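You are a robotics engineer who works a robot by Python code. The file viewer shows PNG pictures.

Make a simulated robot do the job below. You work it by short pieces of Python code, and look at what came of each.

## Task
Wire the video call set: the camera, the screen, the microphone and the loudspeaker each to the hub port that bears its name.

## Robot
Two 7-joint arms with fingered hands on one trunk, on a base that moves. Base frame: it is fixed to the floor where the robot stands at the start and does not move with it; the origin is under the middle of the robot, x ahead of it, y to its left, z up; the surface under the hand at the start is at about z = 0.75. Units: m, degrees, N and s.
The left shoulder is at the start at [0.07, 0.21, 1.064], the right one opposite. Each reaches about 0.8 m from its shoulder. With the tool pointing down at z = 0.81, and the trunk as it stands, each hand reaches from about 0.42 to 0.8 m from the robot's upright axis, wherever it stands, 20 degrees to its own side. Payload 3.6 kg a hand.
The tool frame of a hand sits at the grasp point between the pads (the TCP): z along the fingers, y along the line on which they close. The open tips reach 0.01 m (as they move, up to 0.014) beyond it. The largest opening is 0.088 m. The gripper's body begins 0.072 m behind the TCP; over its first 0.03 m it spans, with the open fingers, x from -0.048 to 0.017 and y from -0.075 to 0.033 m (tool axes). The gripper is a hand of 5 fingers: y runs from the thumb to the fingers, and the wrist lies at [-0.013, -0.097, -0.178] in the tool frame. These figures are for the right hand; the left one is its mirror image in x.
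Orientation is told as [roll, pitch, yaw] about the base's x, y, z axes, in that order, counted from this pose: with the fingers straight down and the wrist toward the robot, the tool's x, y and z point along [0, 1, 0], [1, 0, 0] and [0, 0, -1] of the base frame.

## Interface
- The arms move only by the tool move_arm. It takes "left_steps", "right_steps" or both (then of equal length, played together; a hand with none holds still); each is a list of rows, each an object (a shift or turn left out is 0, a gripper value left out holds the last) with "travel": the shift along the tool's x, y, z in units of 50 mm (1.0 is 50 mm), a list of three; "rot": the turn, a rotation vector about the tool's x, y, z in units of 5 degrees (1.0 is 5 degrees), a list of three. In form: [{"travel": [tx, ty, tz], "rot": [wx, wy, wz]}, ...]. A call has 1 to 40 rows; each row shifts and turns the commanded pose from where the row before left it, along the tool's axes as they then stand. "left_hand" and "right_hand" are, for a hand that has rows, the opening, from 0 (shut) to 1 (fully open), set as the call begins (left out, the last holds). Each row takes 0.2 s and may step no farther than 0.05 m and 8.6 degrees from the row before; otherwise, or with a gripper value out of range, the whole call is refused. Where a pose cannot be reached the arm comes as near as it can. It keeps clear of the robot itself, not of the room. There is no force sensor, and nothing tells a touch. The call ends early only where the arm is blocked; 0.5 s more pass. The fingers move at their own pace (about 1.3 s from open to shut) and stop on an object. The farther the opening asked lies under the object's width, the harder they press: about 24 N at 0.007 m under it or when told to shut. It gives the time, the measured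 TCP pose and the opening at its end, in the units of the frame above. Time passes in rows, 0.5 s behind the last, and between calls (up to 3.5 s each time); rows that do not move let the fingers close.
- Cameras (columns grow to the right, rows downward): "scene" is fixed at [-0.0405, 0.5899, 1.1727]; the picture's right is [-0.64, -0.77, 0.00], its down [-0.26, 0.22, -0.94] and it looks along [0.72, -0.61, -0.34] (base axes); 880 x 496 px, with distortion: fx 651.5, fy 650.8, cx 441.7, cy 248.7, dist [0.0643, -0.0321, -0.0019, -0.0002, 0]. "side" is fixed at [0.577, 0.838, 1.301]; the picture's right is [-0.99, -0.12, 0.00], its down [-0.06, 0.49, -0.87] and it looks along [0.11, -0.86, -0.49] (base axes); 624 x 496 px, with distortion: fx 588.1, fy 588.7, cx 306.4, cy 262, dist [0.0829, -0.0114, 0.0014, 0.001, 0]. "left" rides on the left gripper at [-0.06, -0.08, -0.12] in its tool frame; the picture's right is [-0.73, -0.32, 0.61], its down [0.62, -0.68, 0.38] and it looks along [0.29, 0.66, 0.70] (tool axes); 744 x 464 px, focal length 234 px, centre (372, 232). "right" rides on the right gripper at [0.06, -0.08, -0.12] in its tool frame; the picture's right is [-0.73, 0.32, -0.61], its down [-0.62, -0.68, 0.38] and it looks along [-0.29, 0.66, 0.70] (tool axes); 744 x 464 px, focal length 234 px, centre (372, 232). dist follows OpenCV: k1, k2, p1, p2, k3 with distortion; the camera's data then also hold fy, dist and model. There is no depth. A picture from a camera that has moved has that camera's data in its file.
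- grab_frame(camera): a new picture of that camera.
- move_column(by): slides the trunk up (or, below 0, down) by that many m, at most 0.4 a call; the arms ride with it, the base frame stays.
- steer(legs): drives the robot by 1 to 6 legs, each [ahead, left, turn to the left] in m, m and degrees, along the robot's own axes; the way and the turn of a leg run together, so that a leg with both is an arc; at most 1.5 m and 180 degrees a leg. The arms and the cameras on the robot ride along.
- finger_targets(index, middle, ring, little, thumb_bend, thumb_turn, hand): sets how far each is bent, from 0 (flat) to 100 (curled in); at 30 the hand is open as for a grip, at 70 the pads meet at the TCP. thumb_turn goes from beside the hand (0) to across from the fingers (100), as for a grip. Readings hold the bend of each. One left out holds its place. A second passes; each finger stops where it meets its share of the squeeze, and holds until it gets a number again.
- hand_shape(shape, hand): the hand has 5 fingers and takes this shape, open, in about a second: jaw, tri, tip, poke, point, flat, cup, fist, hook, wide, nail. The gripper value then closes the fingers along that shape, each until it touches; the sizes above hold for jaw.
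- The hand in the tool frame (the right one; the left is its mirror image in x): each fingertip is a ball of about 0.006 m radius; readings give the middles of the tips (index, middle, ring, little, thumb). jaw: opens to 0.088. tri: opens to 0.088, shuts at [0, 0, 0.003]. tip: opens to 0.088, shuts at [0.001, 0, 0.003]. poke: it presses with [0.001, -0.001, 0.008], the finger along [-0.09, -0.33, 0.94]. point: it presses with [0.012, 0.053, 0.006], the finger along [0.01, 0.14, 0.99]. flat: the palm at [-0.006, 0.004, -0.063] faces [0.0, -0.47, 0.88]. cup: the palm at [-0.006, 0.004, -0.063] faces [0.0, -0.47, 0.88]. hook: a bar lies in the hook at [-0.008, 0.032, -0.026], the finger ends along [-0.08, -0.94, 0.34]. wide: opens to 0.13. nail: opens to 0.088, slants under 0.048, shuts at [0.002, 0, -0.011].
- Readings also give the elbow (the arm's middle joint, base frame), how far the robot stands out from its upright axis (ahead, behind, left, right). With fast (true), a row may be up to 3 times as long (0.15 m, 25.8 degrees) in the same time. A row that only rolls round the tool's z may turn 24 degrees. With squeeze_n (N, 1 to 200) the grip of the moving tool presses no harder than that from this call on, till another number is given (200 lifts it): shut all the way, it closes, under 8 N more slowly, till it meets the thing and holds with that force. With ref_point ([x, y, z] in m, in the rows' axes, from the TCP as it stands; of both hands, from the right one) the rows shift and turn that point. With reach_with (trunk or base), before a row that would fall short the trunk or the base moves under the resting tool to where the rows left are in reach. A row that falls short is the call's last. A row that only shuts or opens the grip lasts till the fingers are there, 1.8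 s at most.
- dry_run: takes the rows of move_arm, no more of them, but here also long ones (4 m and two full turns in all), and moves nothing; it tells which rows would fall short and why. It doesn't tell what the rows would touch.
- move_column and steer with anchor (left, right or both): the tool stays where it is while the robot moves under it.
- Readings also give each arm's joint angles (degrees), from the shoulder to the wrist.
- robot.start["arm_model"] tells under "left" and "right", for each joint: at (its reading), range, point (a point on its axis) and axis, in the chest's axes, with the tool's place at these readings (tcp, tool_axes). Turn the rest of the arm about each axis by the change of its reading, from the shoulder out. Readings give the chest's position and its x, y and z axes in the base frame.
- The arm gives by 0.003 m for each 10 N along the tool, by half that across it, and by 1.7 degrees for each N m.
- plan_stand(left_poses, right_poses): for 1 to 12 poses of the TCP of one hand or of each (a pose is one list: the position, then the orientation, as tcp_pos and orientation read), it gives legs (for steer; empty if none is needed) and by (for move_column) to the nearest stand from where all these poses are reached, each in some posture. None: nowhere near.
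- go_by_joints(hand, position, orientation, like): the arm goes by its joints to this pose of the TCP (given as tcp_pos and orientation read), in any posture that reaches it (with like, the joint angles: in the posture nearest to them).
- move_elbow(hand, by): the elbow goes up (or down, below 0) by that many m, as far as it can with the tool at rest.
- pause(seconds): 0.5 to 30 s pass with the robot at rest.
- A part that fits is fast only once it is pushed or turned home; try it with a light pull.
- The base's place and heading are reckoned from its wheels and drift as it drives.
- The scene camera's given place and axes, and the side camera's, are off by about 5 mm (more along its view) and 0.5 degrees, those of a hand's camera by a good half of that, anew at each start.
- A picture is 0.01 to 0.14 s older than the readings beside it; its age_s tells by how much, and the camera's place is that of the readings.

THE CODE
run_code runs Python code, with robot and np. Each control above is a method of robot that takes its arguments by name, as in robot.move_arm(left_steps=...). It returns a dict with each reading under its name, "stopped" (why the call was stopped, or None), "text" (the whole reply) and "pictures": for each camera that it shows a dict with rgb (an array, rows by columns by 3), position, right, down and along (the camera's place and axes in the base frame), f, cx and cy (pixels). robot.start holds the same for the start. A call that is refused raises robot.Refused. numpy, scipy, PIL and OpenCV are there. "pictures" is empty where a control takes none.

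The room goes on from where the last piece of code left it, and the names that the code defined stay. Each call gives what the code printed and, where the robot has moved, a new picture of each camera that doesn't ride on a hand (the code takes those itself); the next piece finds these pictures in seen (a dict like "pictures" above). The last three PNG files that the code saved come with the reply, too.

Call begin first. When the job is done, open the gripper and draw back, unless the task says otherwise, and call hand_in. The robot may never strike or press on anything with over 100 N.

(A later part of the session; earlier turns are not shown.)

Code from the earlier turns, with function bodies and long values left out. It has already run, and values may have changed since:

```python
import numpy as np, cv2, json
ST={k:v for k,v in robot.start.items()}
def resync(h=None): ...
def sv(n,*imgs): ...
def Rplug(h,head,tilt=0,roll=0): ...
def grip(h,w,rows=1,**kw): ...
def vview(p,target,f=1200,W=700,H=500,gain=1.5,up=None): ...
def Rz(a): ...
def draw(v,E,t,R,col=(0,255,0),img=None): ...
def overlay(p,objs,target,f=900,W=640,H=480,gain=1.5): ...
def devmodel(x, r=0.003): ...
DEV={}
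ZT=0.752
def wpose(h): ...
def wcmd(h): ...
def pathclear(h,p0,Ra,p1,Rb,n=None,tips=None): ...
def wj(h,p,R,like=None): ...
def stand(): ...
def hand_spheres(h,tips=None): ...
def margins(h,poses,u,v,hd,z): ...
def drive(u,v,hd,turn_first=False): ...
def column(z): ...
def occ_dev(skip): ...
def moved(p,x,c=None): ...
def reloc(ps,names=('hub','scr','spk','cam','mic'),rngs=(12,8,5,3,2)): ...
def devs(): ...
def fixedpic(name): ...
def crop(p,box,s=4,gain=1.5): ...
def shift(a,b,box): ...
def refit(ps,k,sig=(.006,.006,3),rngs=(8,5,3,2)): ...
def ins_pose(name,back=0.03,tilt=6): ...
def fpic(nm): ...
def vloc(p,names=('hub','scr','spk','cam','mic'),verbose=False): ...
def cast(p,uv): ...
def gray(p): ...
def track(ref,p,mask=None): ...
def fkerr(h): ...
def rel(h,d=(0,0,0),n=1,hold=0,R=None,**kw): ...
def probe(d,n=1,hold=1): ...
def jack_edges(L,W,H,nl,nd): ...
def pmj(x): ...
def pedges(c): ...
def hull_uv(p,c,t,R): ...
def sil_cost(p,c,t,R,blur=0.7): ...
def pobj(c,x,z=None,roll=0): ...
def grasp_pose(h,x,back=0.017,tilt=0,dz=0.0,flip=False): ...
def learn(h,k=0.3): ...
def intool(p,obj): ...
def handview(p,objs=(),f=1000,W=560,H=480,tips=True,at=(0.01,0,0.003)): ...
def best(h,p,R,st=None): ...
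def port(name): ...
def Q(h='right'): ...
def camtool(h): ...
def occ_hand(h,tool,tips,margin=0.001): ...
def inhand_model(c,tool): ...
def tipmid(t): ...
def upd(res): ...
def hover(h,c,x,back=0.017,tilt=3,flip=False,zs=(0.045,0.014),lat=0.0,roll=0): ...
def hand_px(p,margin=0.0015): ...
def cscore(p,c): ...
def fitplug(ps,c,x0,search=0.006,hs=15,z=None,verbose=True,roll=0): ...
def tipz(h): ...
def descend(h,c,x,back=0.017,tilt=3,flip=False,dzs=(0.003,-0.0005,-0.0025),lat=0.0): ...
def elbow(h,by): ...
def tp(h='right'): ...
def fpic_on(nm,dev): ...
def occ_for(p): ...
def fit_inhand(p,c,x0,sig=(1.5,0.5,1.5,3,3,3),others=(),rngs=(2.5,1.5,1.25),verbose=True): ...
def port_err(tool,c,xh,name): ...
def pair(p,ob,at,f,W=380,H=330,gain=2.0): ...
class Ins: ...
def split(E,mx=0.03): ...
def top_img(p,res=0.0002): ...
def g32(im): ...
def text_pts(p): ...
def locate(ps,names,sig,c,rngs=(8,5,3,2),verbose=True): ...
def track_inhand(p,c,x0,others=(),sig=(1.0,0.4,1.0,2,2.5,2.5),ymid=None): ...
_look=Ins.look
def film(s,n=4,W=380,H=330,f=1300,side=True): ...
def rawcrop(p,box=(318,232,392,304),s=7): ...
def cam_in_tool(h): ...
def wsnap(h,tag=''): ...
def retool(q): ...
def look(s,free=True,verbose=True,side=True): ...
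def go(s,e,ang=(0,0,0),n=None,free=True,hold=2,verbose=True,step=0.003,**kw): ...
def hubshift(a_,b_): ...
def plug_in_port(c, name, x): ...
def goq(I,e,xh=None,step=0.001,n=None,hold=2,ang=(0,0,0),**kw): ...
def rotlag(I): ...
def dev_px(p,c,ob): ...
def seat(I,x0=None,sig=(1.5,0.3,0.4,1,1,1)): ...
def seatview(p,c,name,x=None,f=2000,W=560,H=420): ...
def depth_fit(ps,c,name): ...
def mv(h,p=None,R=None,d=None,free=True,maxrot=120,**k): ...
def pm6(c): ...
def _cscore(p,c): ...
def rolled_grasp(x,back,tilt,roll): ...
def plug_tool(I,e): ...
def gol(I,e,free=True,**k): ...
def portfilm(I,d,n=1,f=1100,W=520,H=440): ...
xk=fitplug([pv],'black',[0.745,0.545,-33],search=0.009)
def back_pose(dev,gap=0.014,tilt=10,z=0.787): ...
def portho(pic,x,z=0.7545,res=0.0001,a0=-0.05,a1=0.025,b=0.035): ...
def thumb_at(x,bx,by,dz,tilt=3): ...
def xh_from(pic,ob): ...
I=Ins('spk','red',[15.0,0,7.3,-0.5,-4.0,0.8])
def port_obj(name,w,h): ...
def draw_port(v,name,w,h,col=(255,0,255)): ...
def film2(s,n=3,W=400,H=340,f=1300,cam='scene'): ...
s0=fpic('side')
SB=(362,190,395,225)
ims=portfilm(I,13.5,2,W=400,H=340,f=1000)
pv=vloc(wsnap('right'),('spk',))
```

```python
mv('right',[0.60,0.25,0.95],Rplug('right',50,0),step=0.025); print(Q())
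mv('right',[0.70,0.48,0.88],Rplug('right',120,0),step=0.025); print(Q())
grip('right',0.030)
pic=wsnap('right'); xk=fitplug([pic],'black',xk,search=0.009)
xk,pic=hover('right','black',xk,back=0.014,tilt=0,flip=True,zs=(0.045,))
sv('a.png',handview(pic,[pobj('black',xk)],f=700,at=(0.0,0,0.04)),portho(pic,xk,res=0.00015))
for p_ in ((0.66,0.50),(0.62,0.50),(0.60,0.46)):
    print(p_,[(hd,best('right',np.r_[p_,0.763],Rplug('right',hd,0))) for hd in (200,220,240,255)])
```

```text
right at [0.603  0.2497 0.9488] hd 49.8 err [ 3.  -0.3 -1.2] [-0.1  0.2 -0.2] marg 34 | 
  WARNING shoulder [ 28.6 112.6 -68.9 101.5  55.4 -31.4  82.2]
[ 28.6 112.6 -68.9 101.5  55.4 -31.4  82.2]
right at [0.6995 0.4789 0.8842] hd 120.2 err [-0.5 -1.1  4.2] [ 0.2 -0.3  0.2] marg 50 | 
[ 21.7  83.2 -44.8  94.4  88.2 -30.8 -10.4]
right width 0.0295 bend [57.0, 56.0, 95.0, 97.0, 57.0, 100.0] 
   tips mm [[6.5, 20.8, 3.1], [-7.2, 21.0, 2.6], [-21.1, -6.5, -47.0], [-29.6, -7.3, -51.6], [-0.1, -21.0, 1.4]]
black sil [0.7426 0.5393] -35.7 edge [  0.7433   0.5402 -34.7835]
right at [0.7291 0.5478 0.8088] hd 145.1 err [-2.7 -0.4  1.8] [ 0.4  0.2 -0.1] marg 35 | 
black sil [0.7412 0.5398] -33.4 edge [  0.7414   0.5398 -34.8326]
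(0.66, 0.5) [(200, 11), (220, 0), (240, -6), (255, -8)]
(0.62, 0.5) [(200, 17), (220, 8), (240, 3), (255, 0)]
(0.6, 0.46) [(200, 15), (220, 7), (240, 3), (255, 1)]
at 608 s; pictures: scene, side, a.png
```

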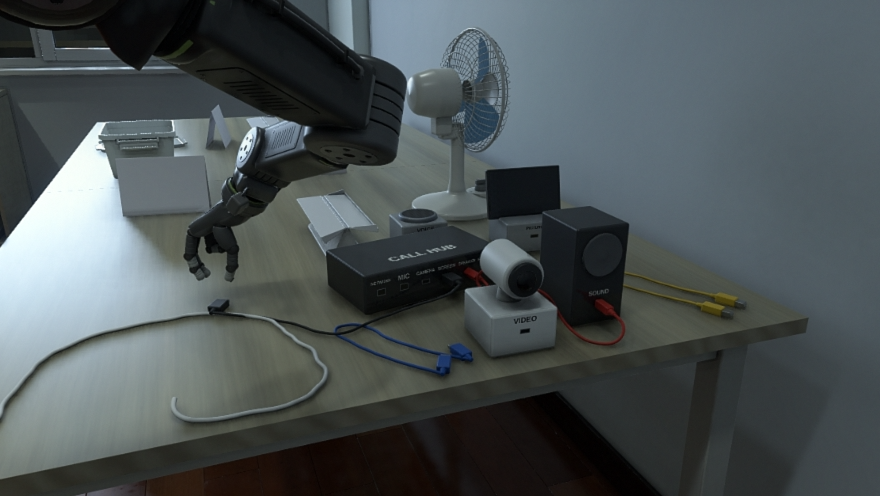

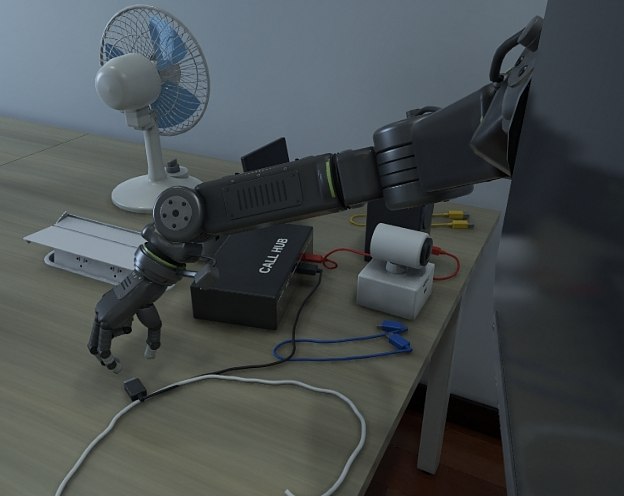

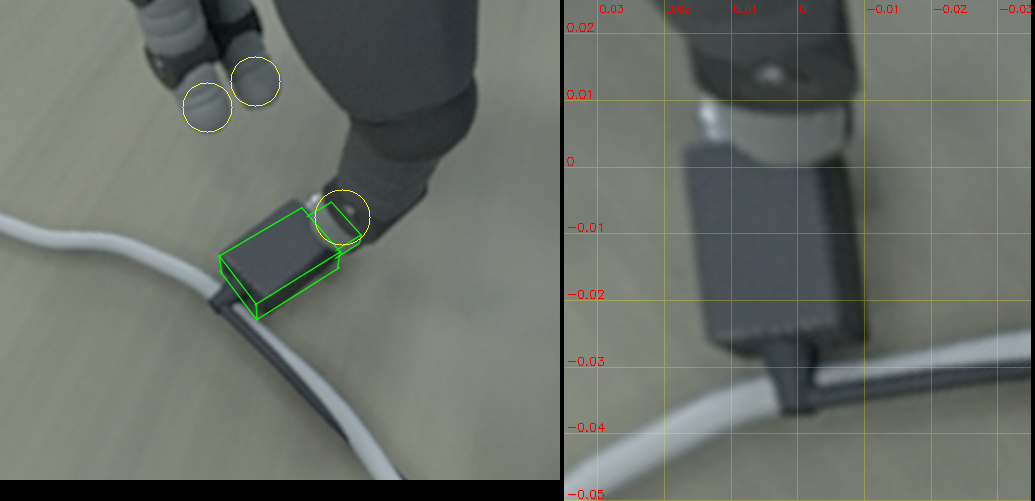

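```python
xk=np.array([0.7418,0.5410,-28.5])
sv('a.png',portho(pic,xk,res=0.00015),handview(pic,[pobj('black',xk)],f=1200,at=(0.0,0,0.045)))
descend('right','black',xk,back=0.014,tilt=0,flip=True,dzs=(0.006,0.0012))
grip('right',0,squeeze_n=9)
pic=wsnap('right')
sv('b.png',handview(pic,[pobj('black',xk)],f=1000,at=(0,0,0.004)))
```

```text
right at [0.7307 0.547  0.768 ] hd 151.5 err [ 1.2 -0.7  0. ] [ 0.   0.1 -0. ] marg 31 | table-index 7
   tip heights [12.9 13.4 14. ]
right at [0.7294 0.5475 0.7628] hd 151.6 err [-0.1 -0.2 -0.4] [-0.   0.1  0.1] marg 31 | table-index 2
   tip heights [7.7 8.2 8.8]
right width 0.0181 bend [62.0, 63.0, 97.0, 98.0, 62.0, 100.0] 
   tips mm [[7.0, 15.1, 3.7], [-8.3, 14.8, 2.9], [-21.1, -6.0, -49.3], [-30.7, -7.0, -53.1], [0.9, -14.6, 2.4]]
at 612 s; pictures: scene, side, a.png, b.png
```

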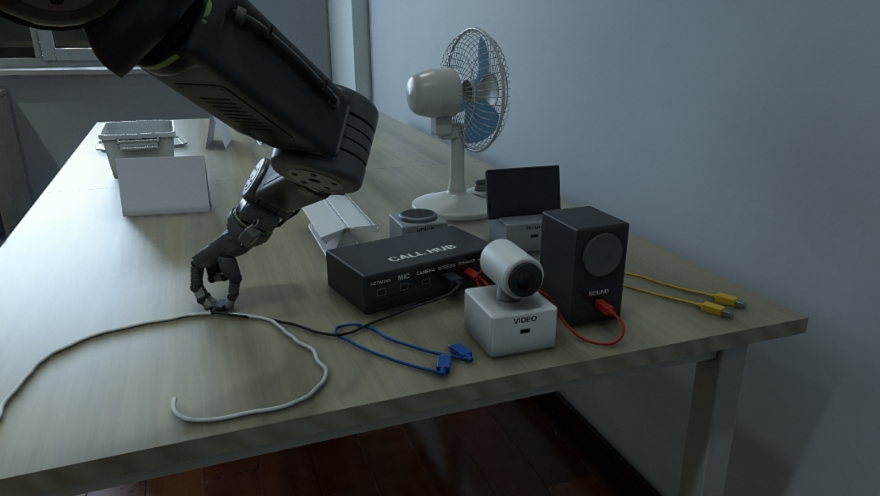

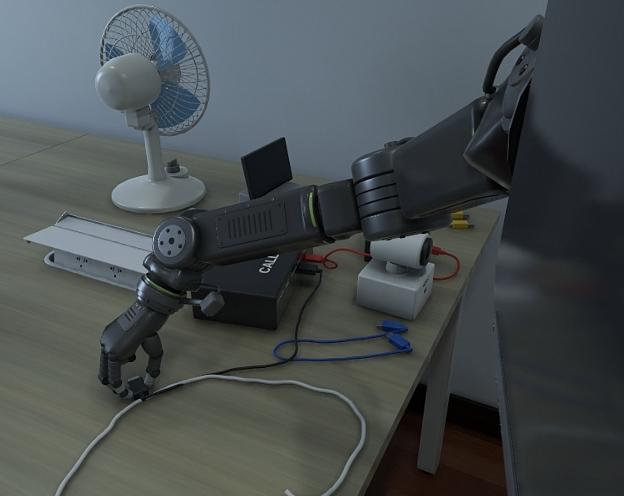

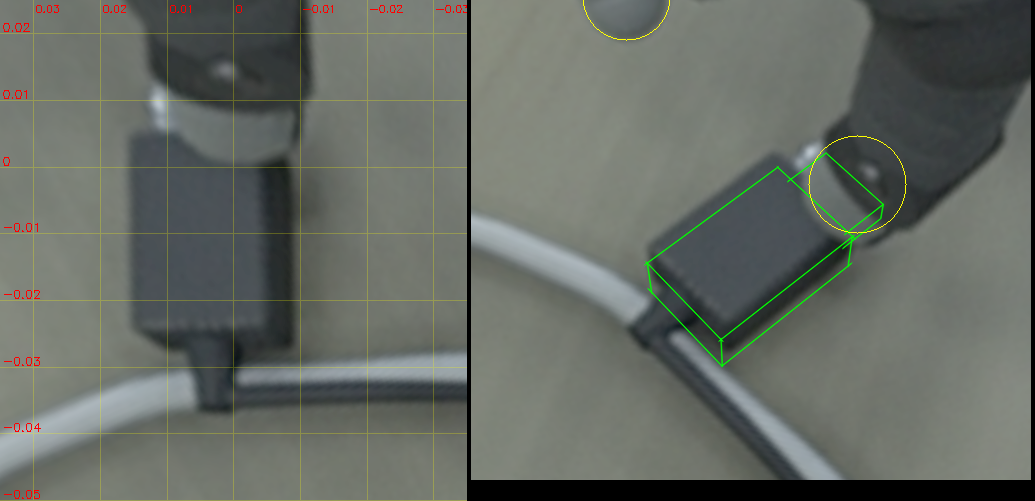

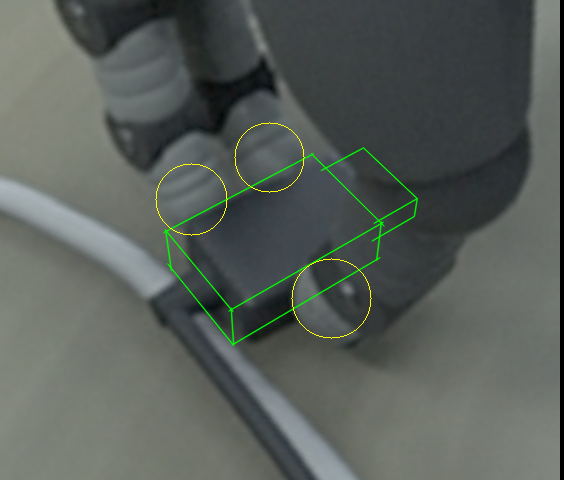

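```python
mv('right',d=[0,0,0.015],ignore=('table',),step=0.005)
mv('right',[0.655,0.505,0.778],Rplug('right',208,0),step=0.012,rstep=4); print(Q())
mv('right',[0.655,0.505,0.7635],ignore=('table',),step=0.005,hold=2,free=False); print(tipz('right'))
grip('right',0.030)
mv('right',d=[0,0,0.05],ignore=('table',),step=0.012)
mv('right',[0.66,0.49,0.86],Rplug('right',110,0),step=0.02); 
mv('right',[0.655,0.49,0.84],Rplug('right',45,3),step=0.02); print(Q())
pic=wsnap('right'); xk=fitplug([pic],'black',[0.655+0.012,0.505+0.006,28],search=0.009)
sv('a.png',handview(pic,[pobj('black',xk)],f=700,at=(0.0,0,0.07)),portho(pic,xk,res=0.00015))
```

```text
right at [0.7306 0.5475 0.7785] hd 151.6 err [ 1.1 -0.1  0.3] [-0.   0.1  0.1] marg 30 | table-index 17
right at [0.6556 0.5035 0.7791] hd -152.0 err [ 0.6 -1.5  1.1] [ 0.1 -0.3 -0. ] marg 0 | table-index 18
[  44.3   55.6  -65.1   51.   114.4  -80.6 -122.3]
right at [0.6552 0.5049 0.7618] hd -152.0 err [ 0.2 -0.1 -1.7] [ 0.1 -0.1 -0. ] marg 2 | table-index 1
[6.8995 6.9489 7.5751]
right width 0.0287 bend [57.0, 56.0, 95.0, 97.0, 57.0, 100.0] 
   tips mm [[6.6, 19.3, 3.4], [-7.2, 20.6, 3.8], [-21.3, -6.5, -46.2], [-30.8, -8.0, -52.5], [-0.3, -22.6, 3.1]]
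right at [0.6544 0.5066 0.8136] hd -152.0 err [-0.6  1.6  0.1] [ 0.1 -0.1 -0. ] marg 3 | 
right at [0.6593 0.4879 0.8605] hd 110.1 err [-0.7 -2.1  0.5] [-0.1 -0.3  0.1] marg 38 | 
right at [0.656  0.4913 0.8408] hd 45.1 err [1.  1.3 0.8] [-0.2  0.2  0.1] marg 8 | 
[ 44.5  76.  -77.8 110.9  28.  -72.5 114.2]
black sil [0.6687 0.5127] 24.1 edge [ 0.6701  0.5128 25.5259]
at 630 s; pictures: scene, side, a.png
```

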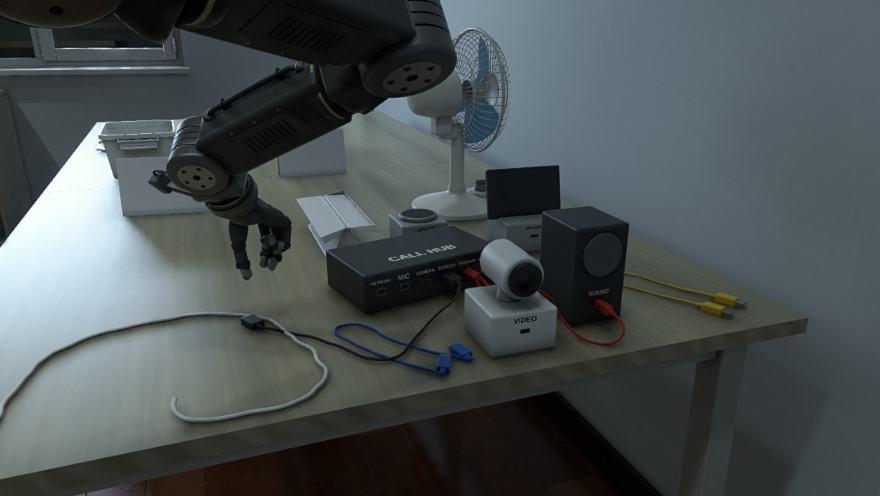

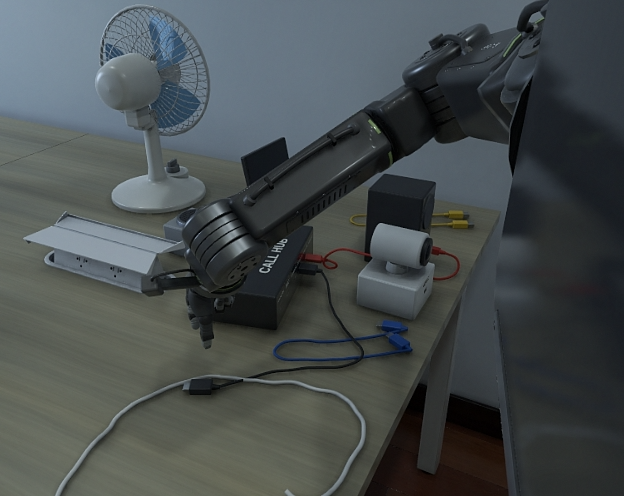

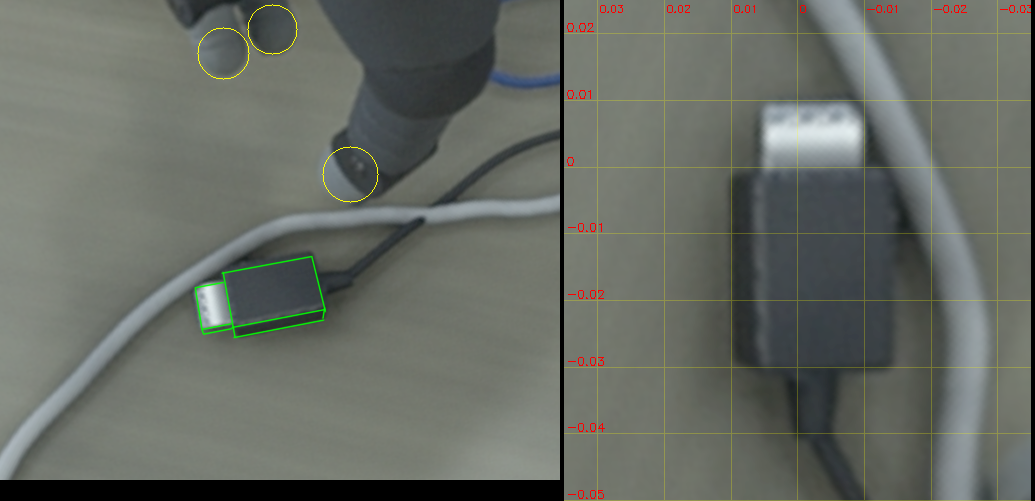

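```python
print(best('right',*grasp_pose('right',xk,0.015,4)))
xk,pic=hover('right','black',xk,back=0.015,tilt=4,zs=(0.04,))
im0=portho(pic,xk,res=0.00015)
descend('right','black',xk,back=0.015,tilt=4,dzs=(0.005,0.0008))
pic=wsnap('right'); xk2=fitplug([pic],'black',xk,search=0.003,hs=0); im1=handview(pic,[pobj('black',xk2)],f=1000)
grip('right',0,squeeze_n=9)
pic=wsnap('right'); xh0=xh_from(pic,pobj('black',xk2)); print(xh0.round(1)); xh1=fit_inhand(pic,'black',xh0)
sv('a.png',im0,im1,handview(pic,[inhand_model('black',pic['tool'])(xh1)],f=1000))
```

```text
10
right at [0.6564 0.5059 0.7997] hd 25.6 err [ 0.  -0.3 -2.3] [-0.1  0.   0. ] marg 0 | 
black sil [0.6677 0.5148] 18.6 edge [ 0.668   0.5154 20.7994]
right at [0.6542 0.5099 0.7683] hd 21.0 err [ 0.3 -0.   1.3] [-0.2  0.   0.2] marg 1 | table-middle 6
   tip heights [13.4 12.1 13.1]
right at [0.6537 0.5097 0.7645] hd 21.0 err [-0.1 -0.2  1.7] [-0.2  0.   0.2] marg 1 | table-middle 2
   tip heights [9.6 8.3 9.3]
black sil [0.6652 0.5131] 21.2 edge [ 0.6651  0.5119 20.1269]
right width 0.0172 bend [62.0, 62.0, 97.0, 98.0, 62.0, 100.0] 
   tips mm [[7.2, 15.0, 3.3], [-6.4, 13.4, 4.5], [-20.5, -5.4, -48.6], [-29.8, -6.8, -54.3], [-0.1, -15.1, 2.6]]
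[10.8  2.7  8.2  0.2 -3.9  0.8]
in hand [10.82  2.62  9.02 -1.39 -3.53  2.19] tip mid y -0.45
at 635 s; pictures: scene, side, a.png
```

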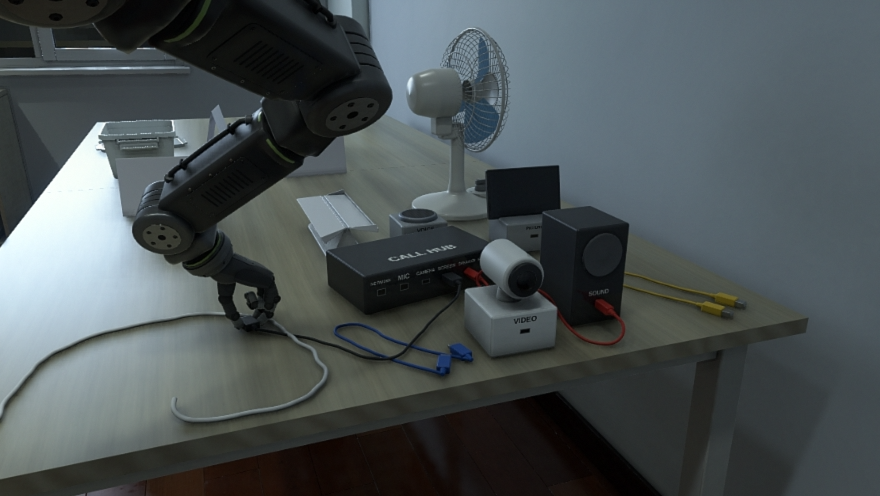

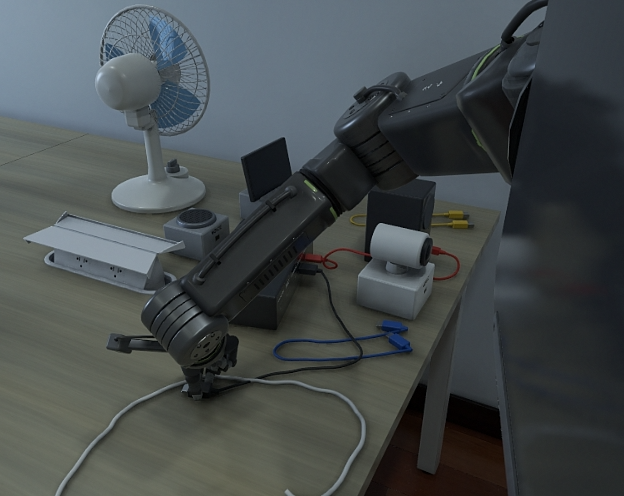

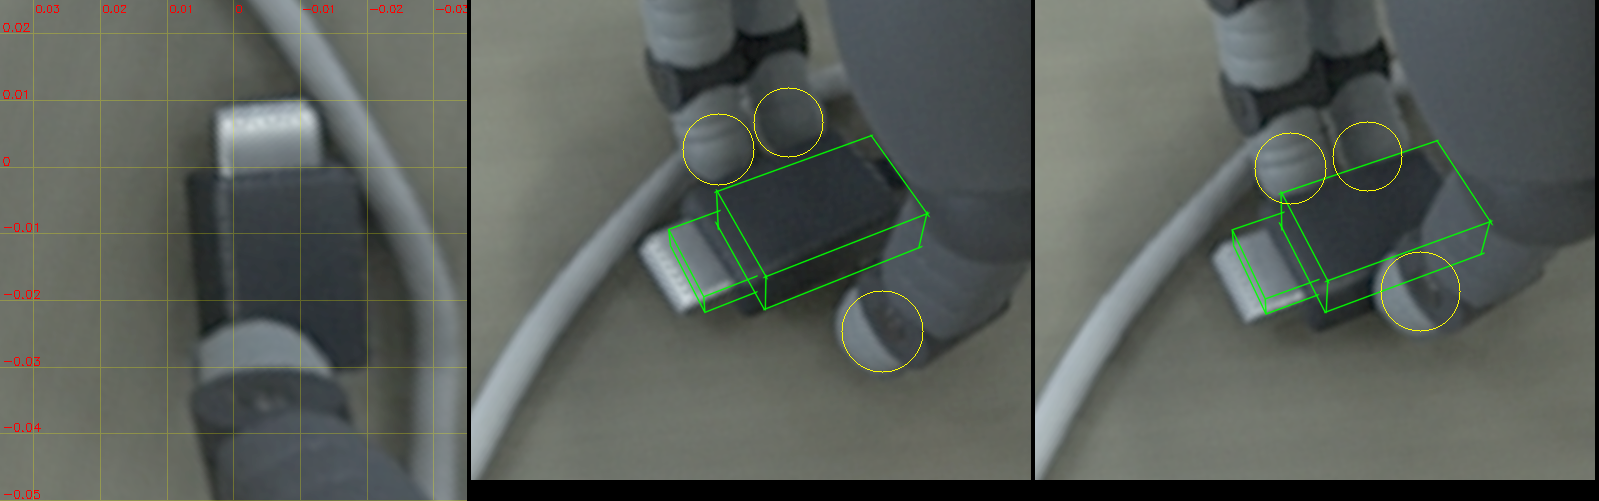

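```python
grip('right',0.028)
for k in range(3):
    tz=tipz('right'); print(tz.round(1))
    if tz.mean()<8.2: break
    rel('right',[0,0,-0.001*min(1.2,tz.mean()-7.6)],n=1,hold=2)
grip('right',0,squeeze_n=9)
pic=wsnap('right'); t_,R_=pic['tool']; zt=(t_[2]-ZT-0.005)*1000; print(zt)
xh1=fit_inhand(pic,'black',[14.3,-1,zt+1,0,-4,0],sig=(1.5,0.5,1,2,2,2),rngs=(2,1.25))
sv('a.png',handview(pic,[inhand_model('black',pic['tool'])(xh1)],f=1500))
```

```text
right width 0.0276 bend [58.0, 57.0, 96.0, 97.0, 58.0, 100.0] 
   tips mm [[7.0, 20.4, 3.1], [-7.4, 19.7, 3.8], [-21.3, -5.4, -46.5], [-30.6, -6.7, -52.4], [-0.1, -19.5, 2.1]]
[ 9.8  8.1 10.1]
[6.2 4.5 6.5]
right width 0.0181 bend [63.0, 63.0, 97.0, 98.0, 62.0, 100.0] 
   tips mm [[7.3, 14.7, 2.8], [-8.3, 12.9, 2.5], [-21.0, -5.8, -48.9], [-29.9, -7.6, -53.8], [1.2, -15.0, 2.3]]
3.7254335245801062
in hand [15.21 -1.12  3.98 -2.76 -3.79  1.04] tip mid y -0.6
at 638 s; pictures: scene, side, a.png
```

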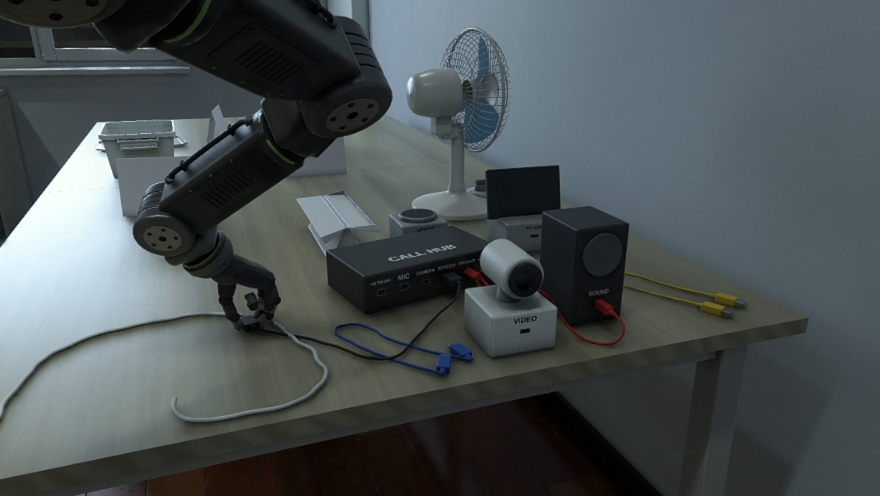

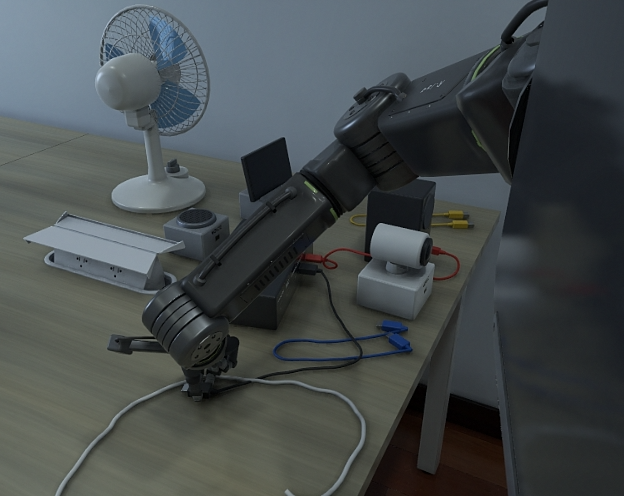

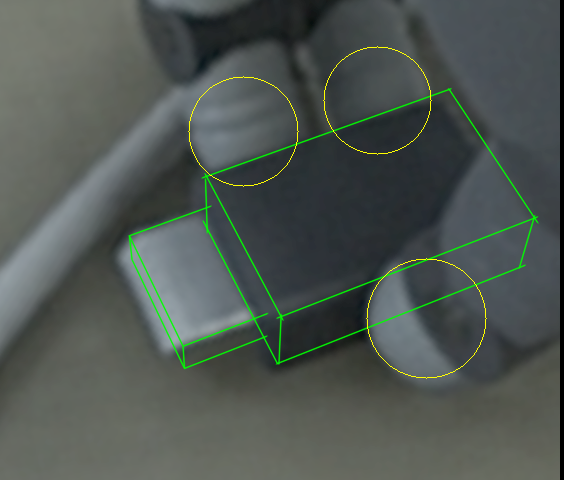

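```python
mv('right',d=[0,-0.004,0.02],R=Rplug('right',28,3),ignore=('table',),step=0.006); print(Q())
mv('right',[0.62,0.42,0.84],Rplug('right',40,3),step=0.012); print(Q())
pic=wsnap('right'); xh2=fit_inhand(pic,'black',[16.3,-1.2,4.0,-2.5,-4,0.5],sig=(1,0.3,1,2,2,2),rngs=(1.5,1.25))
mv('right',[0.61,0.28,0.93],Rplug('right',30,3),step=0.012); print(Q())
pic2=wsnap('right'); xh3=fit_inhand(pic2,'black',xh2,sig=(1,0.3,1,2,2,2),rngs=(1.5,1.25))
sv('a.png',handview(pic,[inhand_model('black',pic['tool'])(xh2)],f=1500),handview(pic2,[inhand_model('black',pic2['tool'])(xh3)],f=1500))
```

```text
right at [0.6546 0.5046 0.7827] hd 27.8 err [ 0.8 -1.3  1.1] [ 0.  -0.1 -0.2] marg 3 | 
[ 53.9  64.5 -94.3 100.   31.6 -78.2 134.6]
right at [0.6182 0.4196 0.8386] hd 40.2 err [-1.8 -0.4 -1.4] [0.  0.1 0.2] marg 17 | 
[ 53.9  87.  -93.7 112.8  28.1 -64.  119.9]
in hand [16.02 -0.97  4.84 -0.62 -3.28  1.48] tip mid y -1.45
right at [0.6106 0.2798 0.9312] hd 30.2 err [ 0.6 -0.2  1.2] [-0.3  0.1  0.2] marg 24 | 
  WARNING shoulder [ 56.5 104.3 -85.3 105.5  46.8 -56.7 100.2]
[ 56.5 104.3 -85.3 105.5  46.8 -56.7 100.2]
in hand [15.51 -0.81  5.27  0.26 -1.01  0.4 ] tip mid y -1.33
at 646 s; pictures: scene, side, a.png
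```

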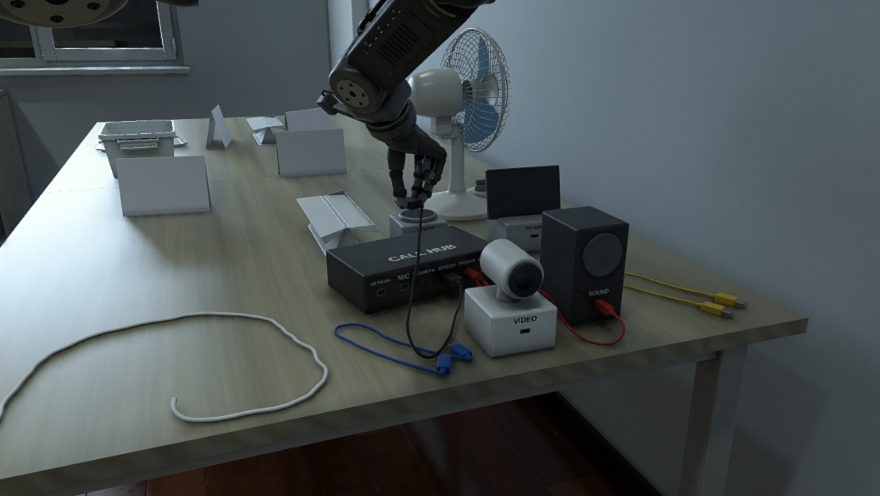

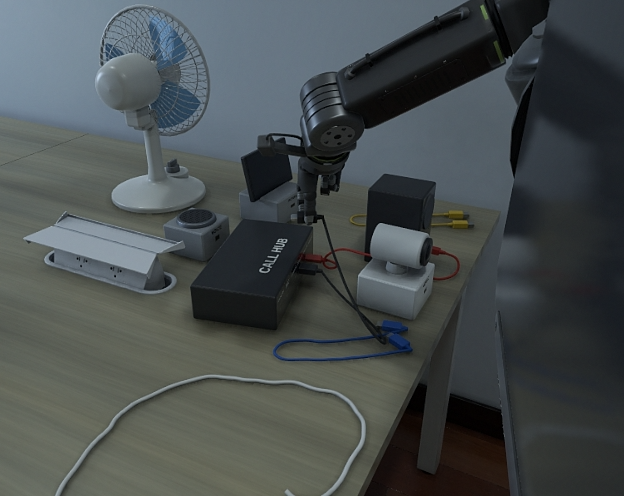

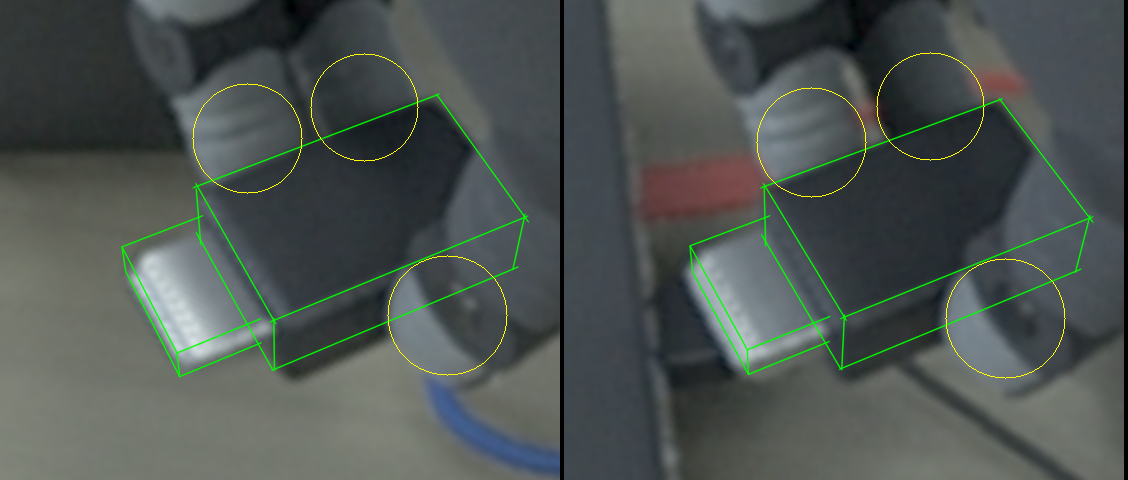

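```python
mv('right',[0.66,0.24,1.04],Rplug('right',40,3),step=0.012); print(Q())
mv('right',[0.72,0.14,1.0],Rplug('right',30,3),step=0.012); print(Q())
pic2=wsnap('right'); xh3=fit_inhand(pic2,'black',xh3,sig=(1,0.3,1,2,2,2),rngs=(1.5,1.25))
sv('a.png',pic2['rgb'])
I=Ins('scr','black',xh3)
res=[]
for u in (0.2,0.25,0.3):
  for v in (0.45,0.55,0.62):
    for hd in (5,15,25):
      for z in (1.15,1.22):
        s=(u,v,hd,z); res.append((min(margins('right',[I.target([9,0,0]),ins_pose('scr',0.02,10)],*s)),s))
print(sorted(res)[::-1][:10])
```

```text
right at [0.6608 0.2396 1.0399] hd 39.9 err [ 0.8 -0.4 -0.1] [ 0.2 -0.5 -0.1] marg 20 | 
  WARNING shoulder [ 65.1 103.8 -72.5  92.2  63.7 -60.5  65.2]
[ 65.1 103.8 -72.5  92.2  63.7 -60.5  65.2]
right at [0.7203 0.1395 1.0009] hd 30.0 err [ 0.3 -0.5  0.9] [-0.1  0.2 -0. ] marg 25 | 
[ 65.4  82.3 -69.2  48.1  64.8 -56.3  49.5]
in hand [15.58 -0.93  5.47  1.66 -2.89 -0.04] tip mid y -1.33
[(38, (0.25, 0.55, 25, 1.22)), (37, (0.25, 0.62, 25, 1.22)), (36, (0.3, 0.62, 25, 1.22)), (36, (0.3, 0.62, 25, 1.15)), (36, (0.3, 0.62, 15, 1.22)), (36, (0.3, 0.62, 5, 1.22)), (36, (0.25, 0.55, 25, 1.15)), (35, (0.3, 0.55, 25, 1.22)), (34, (0.25, 0.55, 15, 1.22)), (34, (0.2, 0.55, 25, 1.22))]
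at 651 s; pictures: scene, side, a.png
```

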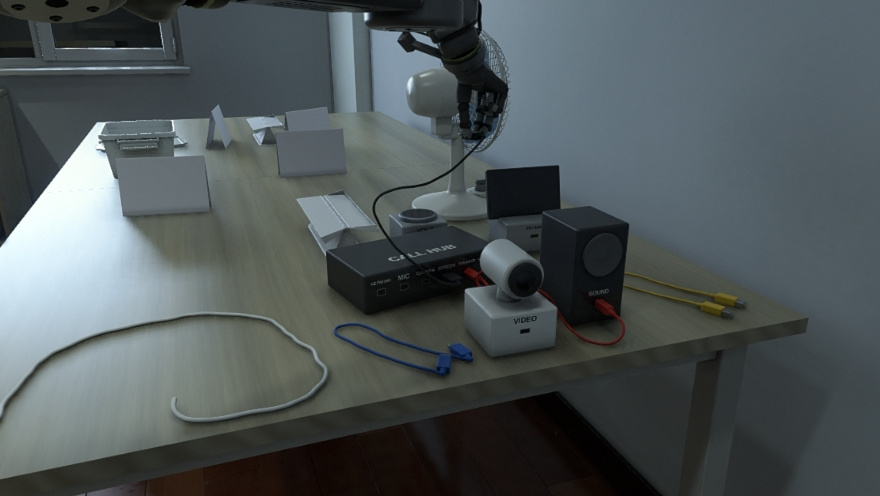

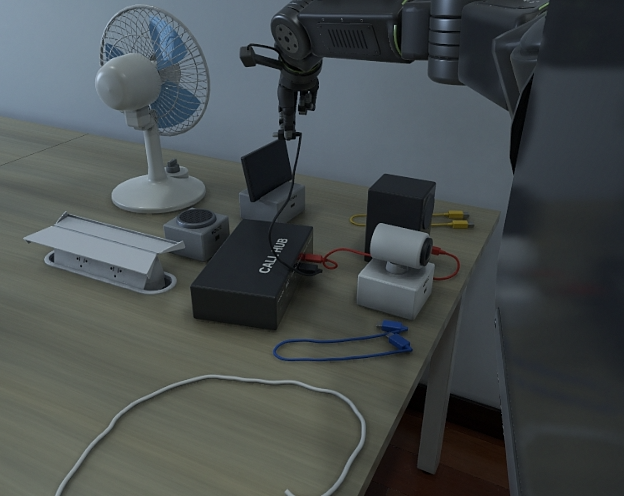

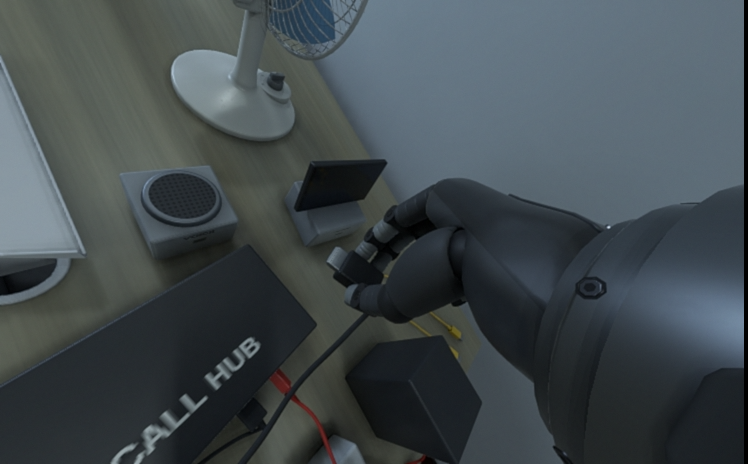

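```python
p_,R_=wcmd('right')
s_a=stand(); s_b=np.array([0.24,0.57,18])
print([best('right',p_,R_,tuple(s_a+(s_b-s_a)*k)+(1.22,)) for k in (0,0.33,0.66,1)])
def drive_anchor(u,v,hd,anchor='right'):
    s=stand();d=np.array([u-s[0],v-s[1],0]);dh=hd-s[2];loc=Rz(-s[2])@d
    legs=([[float(loc[0]),float(loc[1]),0]] if np.linalg.norm(d)>0.003 else [])+([[0,0,float(dh)]] if abs(dh)>0.5 else [])
    r=upd(robot.steer(legs=legs,anchor=anchor)); resync(); print('stand',stand(),'t',ST['time_s'],r.get('stopped'),wpose('right')[0],Q())
mv('right',[0.73,0.10,0.96],Rplug('right',25,3),step=0.012); print(Q())
p_,R_=wcmd('right')
print([best('right',p_,R_,tuple(s_a+(s_b-s_a)*k)+(1.22,)) for k in (0,0.33,0.66,1)])
drive_anchor(*s_b)
pa=wsnap('right'); ps=reloc([pa])
sv('a.png',overlay(ps[0],devs(),[0.75,0.1,0.8],f=350,W=800,H=600)); print(tp())
```

```text
[26, 36, 30, 21]
DRY: right hand would fall short: row 5 (row 5: the arm is stretched; short by 0.013 m and 1.0 degrees; no clear posture reaches the last pose from here; it does with the base 0.0 m ahead and -0.1 to the left; it does with the tool turned by [-19.0, -23.0, -1.0] degrees about the base axes; with reach_with the robot looks for a place from which the rows are in reach)
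right fingertips at the last pose, as now bent (base frame): [[0.723, -0.171, 0.957], [0.709, -0.171, 0.956], [0.69, -0.155, 1.014], [0.68, -0.155, 1.017], [0.713, -0.141, 0.957]]
Traceback (most recent call last):
  File "code85", line 8, in mv
    r=_mv(h,p1,Rb,None,**k)
  File "code23", line 84, in mv
    r=goto(h,w2b(p),OFF['R'].T@R,n=min(n,40-hold),hold=hold,quiet=True,**kw)
  File "code7", line 7, in goto
    r=_goto(h,*a,**k)
  File "code4", line 17, in goto
    if not dry_ok(d): print('DRY:',d['text']); raise RuntimeError('dry run fails')
                                               ^^^^^^^^^^^^^^^^^^^^^^^^^^^^^^^^^^^
RuntimeError: dry run fails
at 651 s; pictures: scene, side
```

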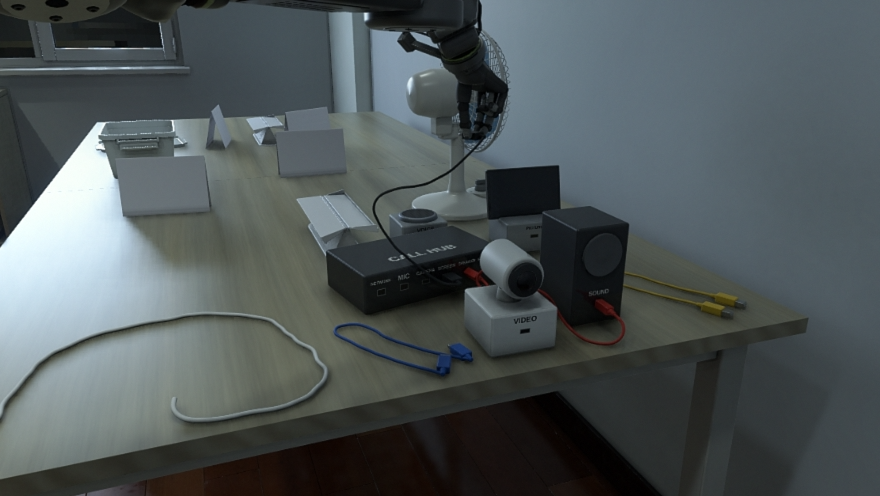

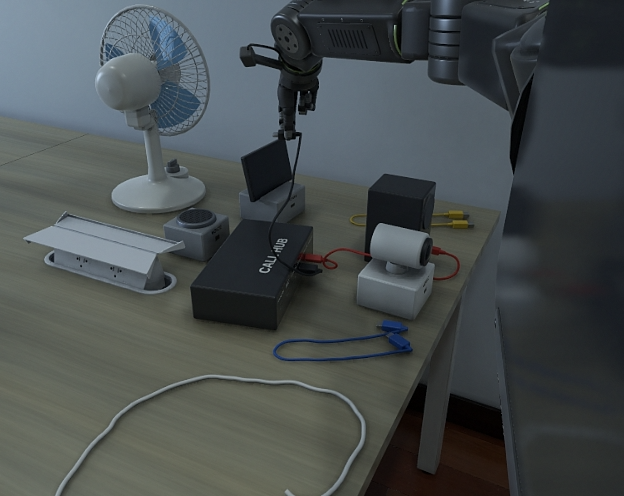

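```python
drive_anchor(*s_b)
pa=wsnap('right'); ps=reloc([pa])
sv('a.png',overlay(ps[0],devs(),[0.75,0.1,0.8],f=350,W=800,H=600)); print(tp())
```

```text
stand [ 0.2371  0.577  17.5721] t 658.1 None [0.7153 0.1381 1.0011] [ 61.8 110.6 -77.7 123.4  51.7 -74.8 103.7]
locate mm [2.86 1.3  0.  ] deg [-0.  -0.   0.2] n 276 med 0.33 text [ 0.13 -0.21 -0.07  0.1  -0.04  0.04 -0.05  0.05 -0.04  0.01  0.01 -0.  ]
stand [ 0.2386  0.5768 17.7755]
([[6.9, 13.7, 3.6], [-7.3, 12.6, 3.3], [0.1, -15.8, 2.7]], 0.0143)
at 658 s; pictures: scene, side, a.png
```

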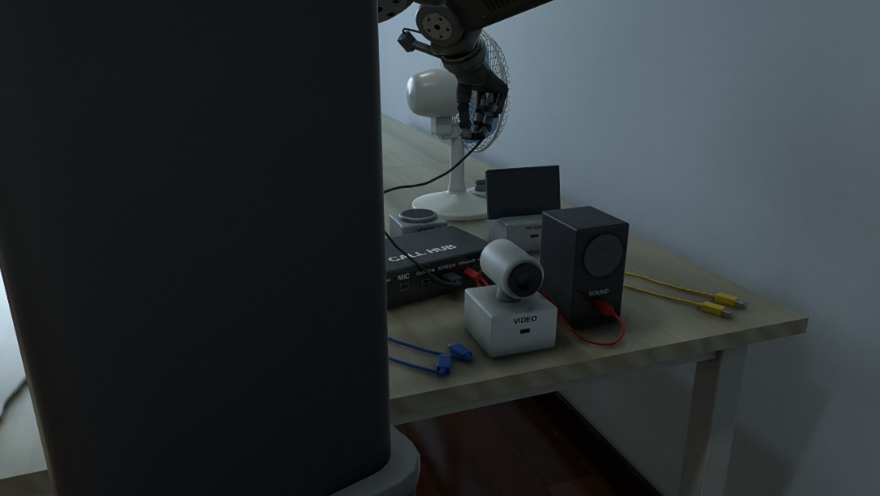

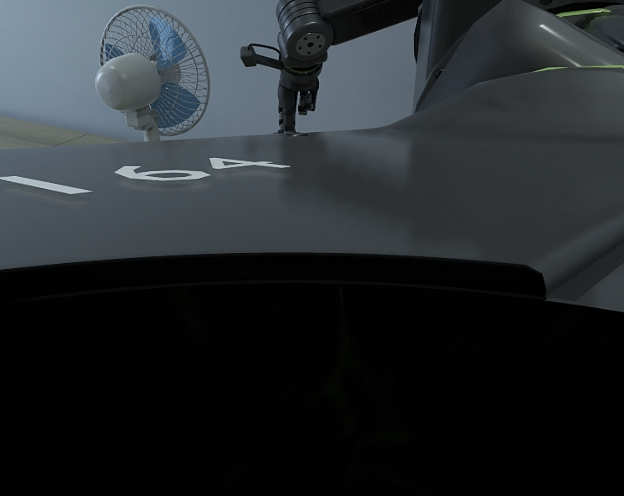

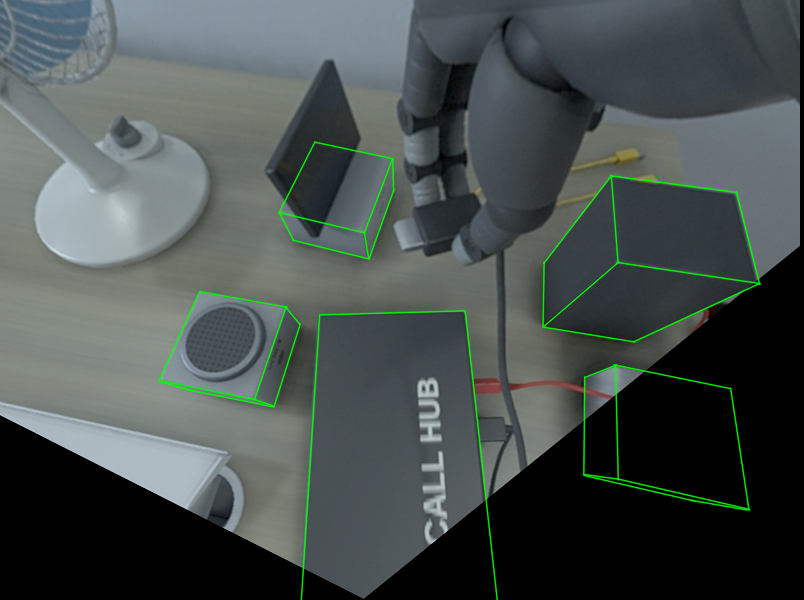

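```python
AUX=['scene']
if '_fpic_on' not in globals(): _fpic_on=fpic_on
def fpic_on(nm,dev): return _fpic_on(AUX[0] if nm=='side' else nm,dev)
I=Ins('scr','black',[15.6,-1.2,5.2,0.5,-3,0.3])
p_,R_=I.target([-40,0,0])
mv('right',p_+[0,0.03,0.12],R_,step=0.012); print(Q())
mv('right',p_,R_,step=0.012); print(Q())
q=_look(I,True)
xh3=fit_inhand(q,'black',I.xh,sig=(1,0.3,1,2,2,2),rngs=(1.5,1.25))
v=vview(q,[0.80,-0.01,0.79],700,800,600,2.0); draw(v,*devmodel(DEV['scr'])); draw_port(v,'scr',0.015,0.0055)
sv('a.png',v['rgb'],pair(q,inhand_model('black',q['tool'])(xh3),q['tool'][0]+q['tool'][1]@[0.012,0,0.005],1700,W=500,H=380))
```

```text
right at [0.733  0.0177 0.911 ] hd -3.5 err [0.3 2.3 1.9] [-0.2 -0.2  0.3] marg 9 | 
[ 53.3  97.5 -83.2  90.9  55.4 -72.2 121.3]
right at [ 0.7333 -0.0156  0.7883] hd -3.5 err [ 0.6 -1.  -0.8] [-0.1 -0.2  0.3] marg 28 | 
[ 42.8  82.3 -90.5  67.8  56.1 -53.3 125.1]
tip [-39.3   -1.08  -1.39] ang [ 0.  -0.2  0.2] lag [0. 0. 0.] vis-read [ 0.1  0.4 -0.9] tips [[8.3, 13.5, 3.1], [-7.3, 12.6, 3.3], [0.1, -15.8, 2.7]]
in hand [16.06 -1.35  5.71 -1.88 -5.56  0.76] tip mid y -1.38
at 665 s; pictures: scene, side, a.png
```

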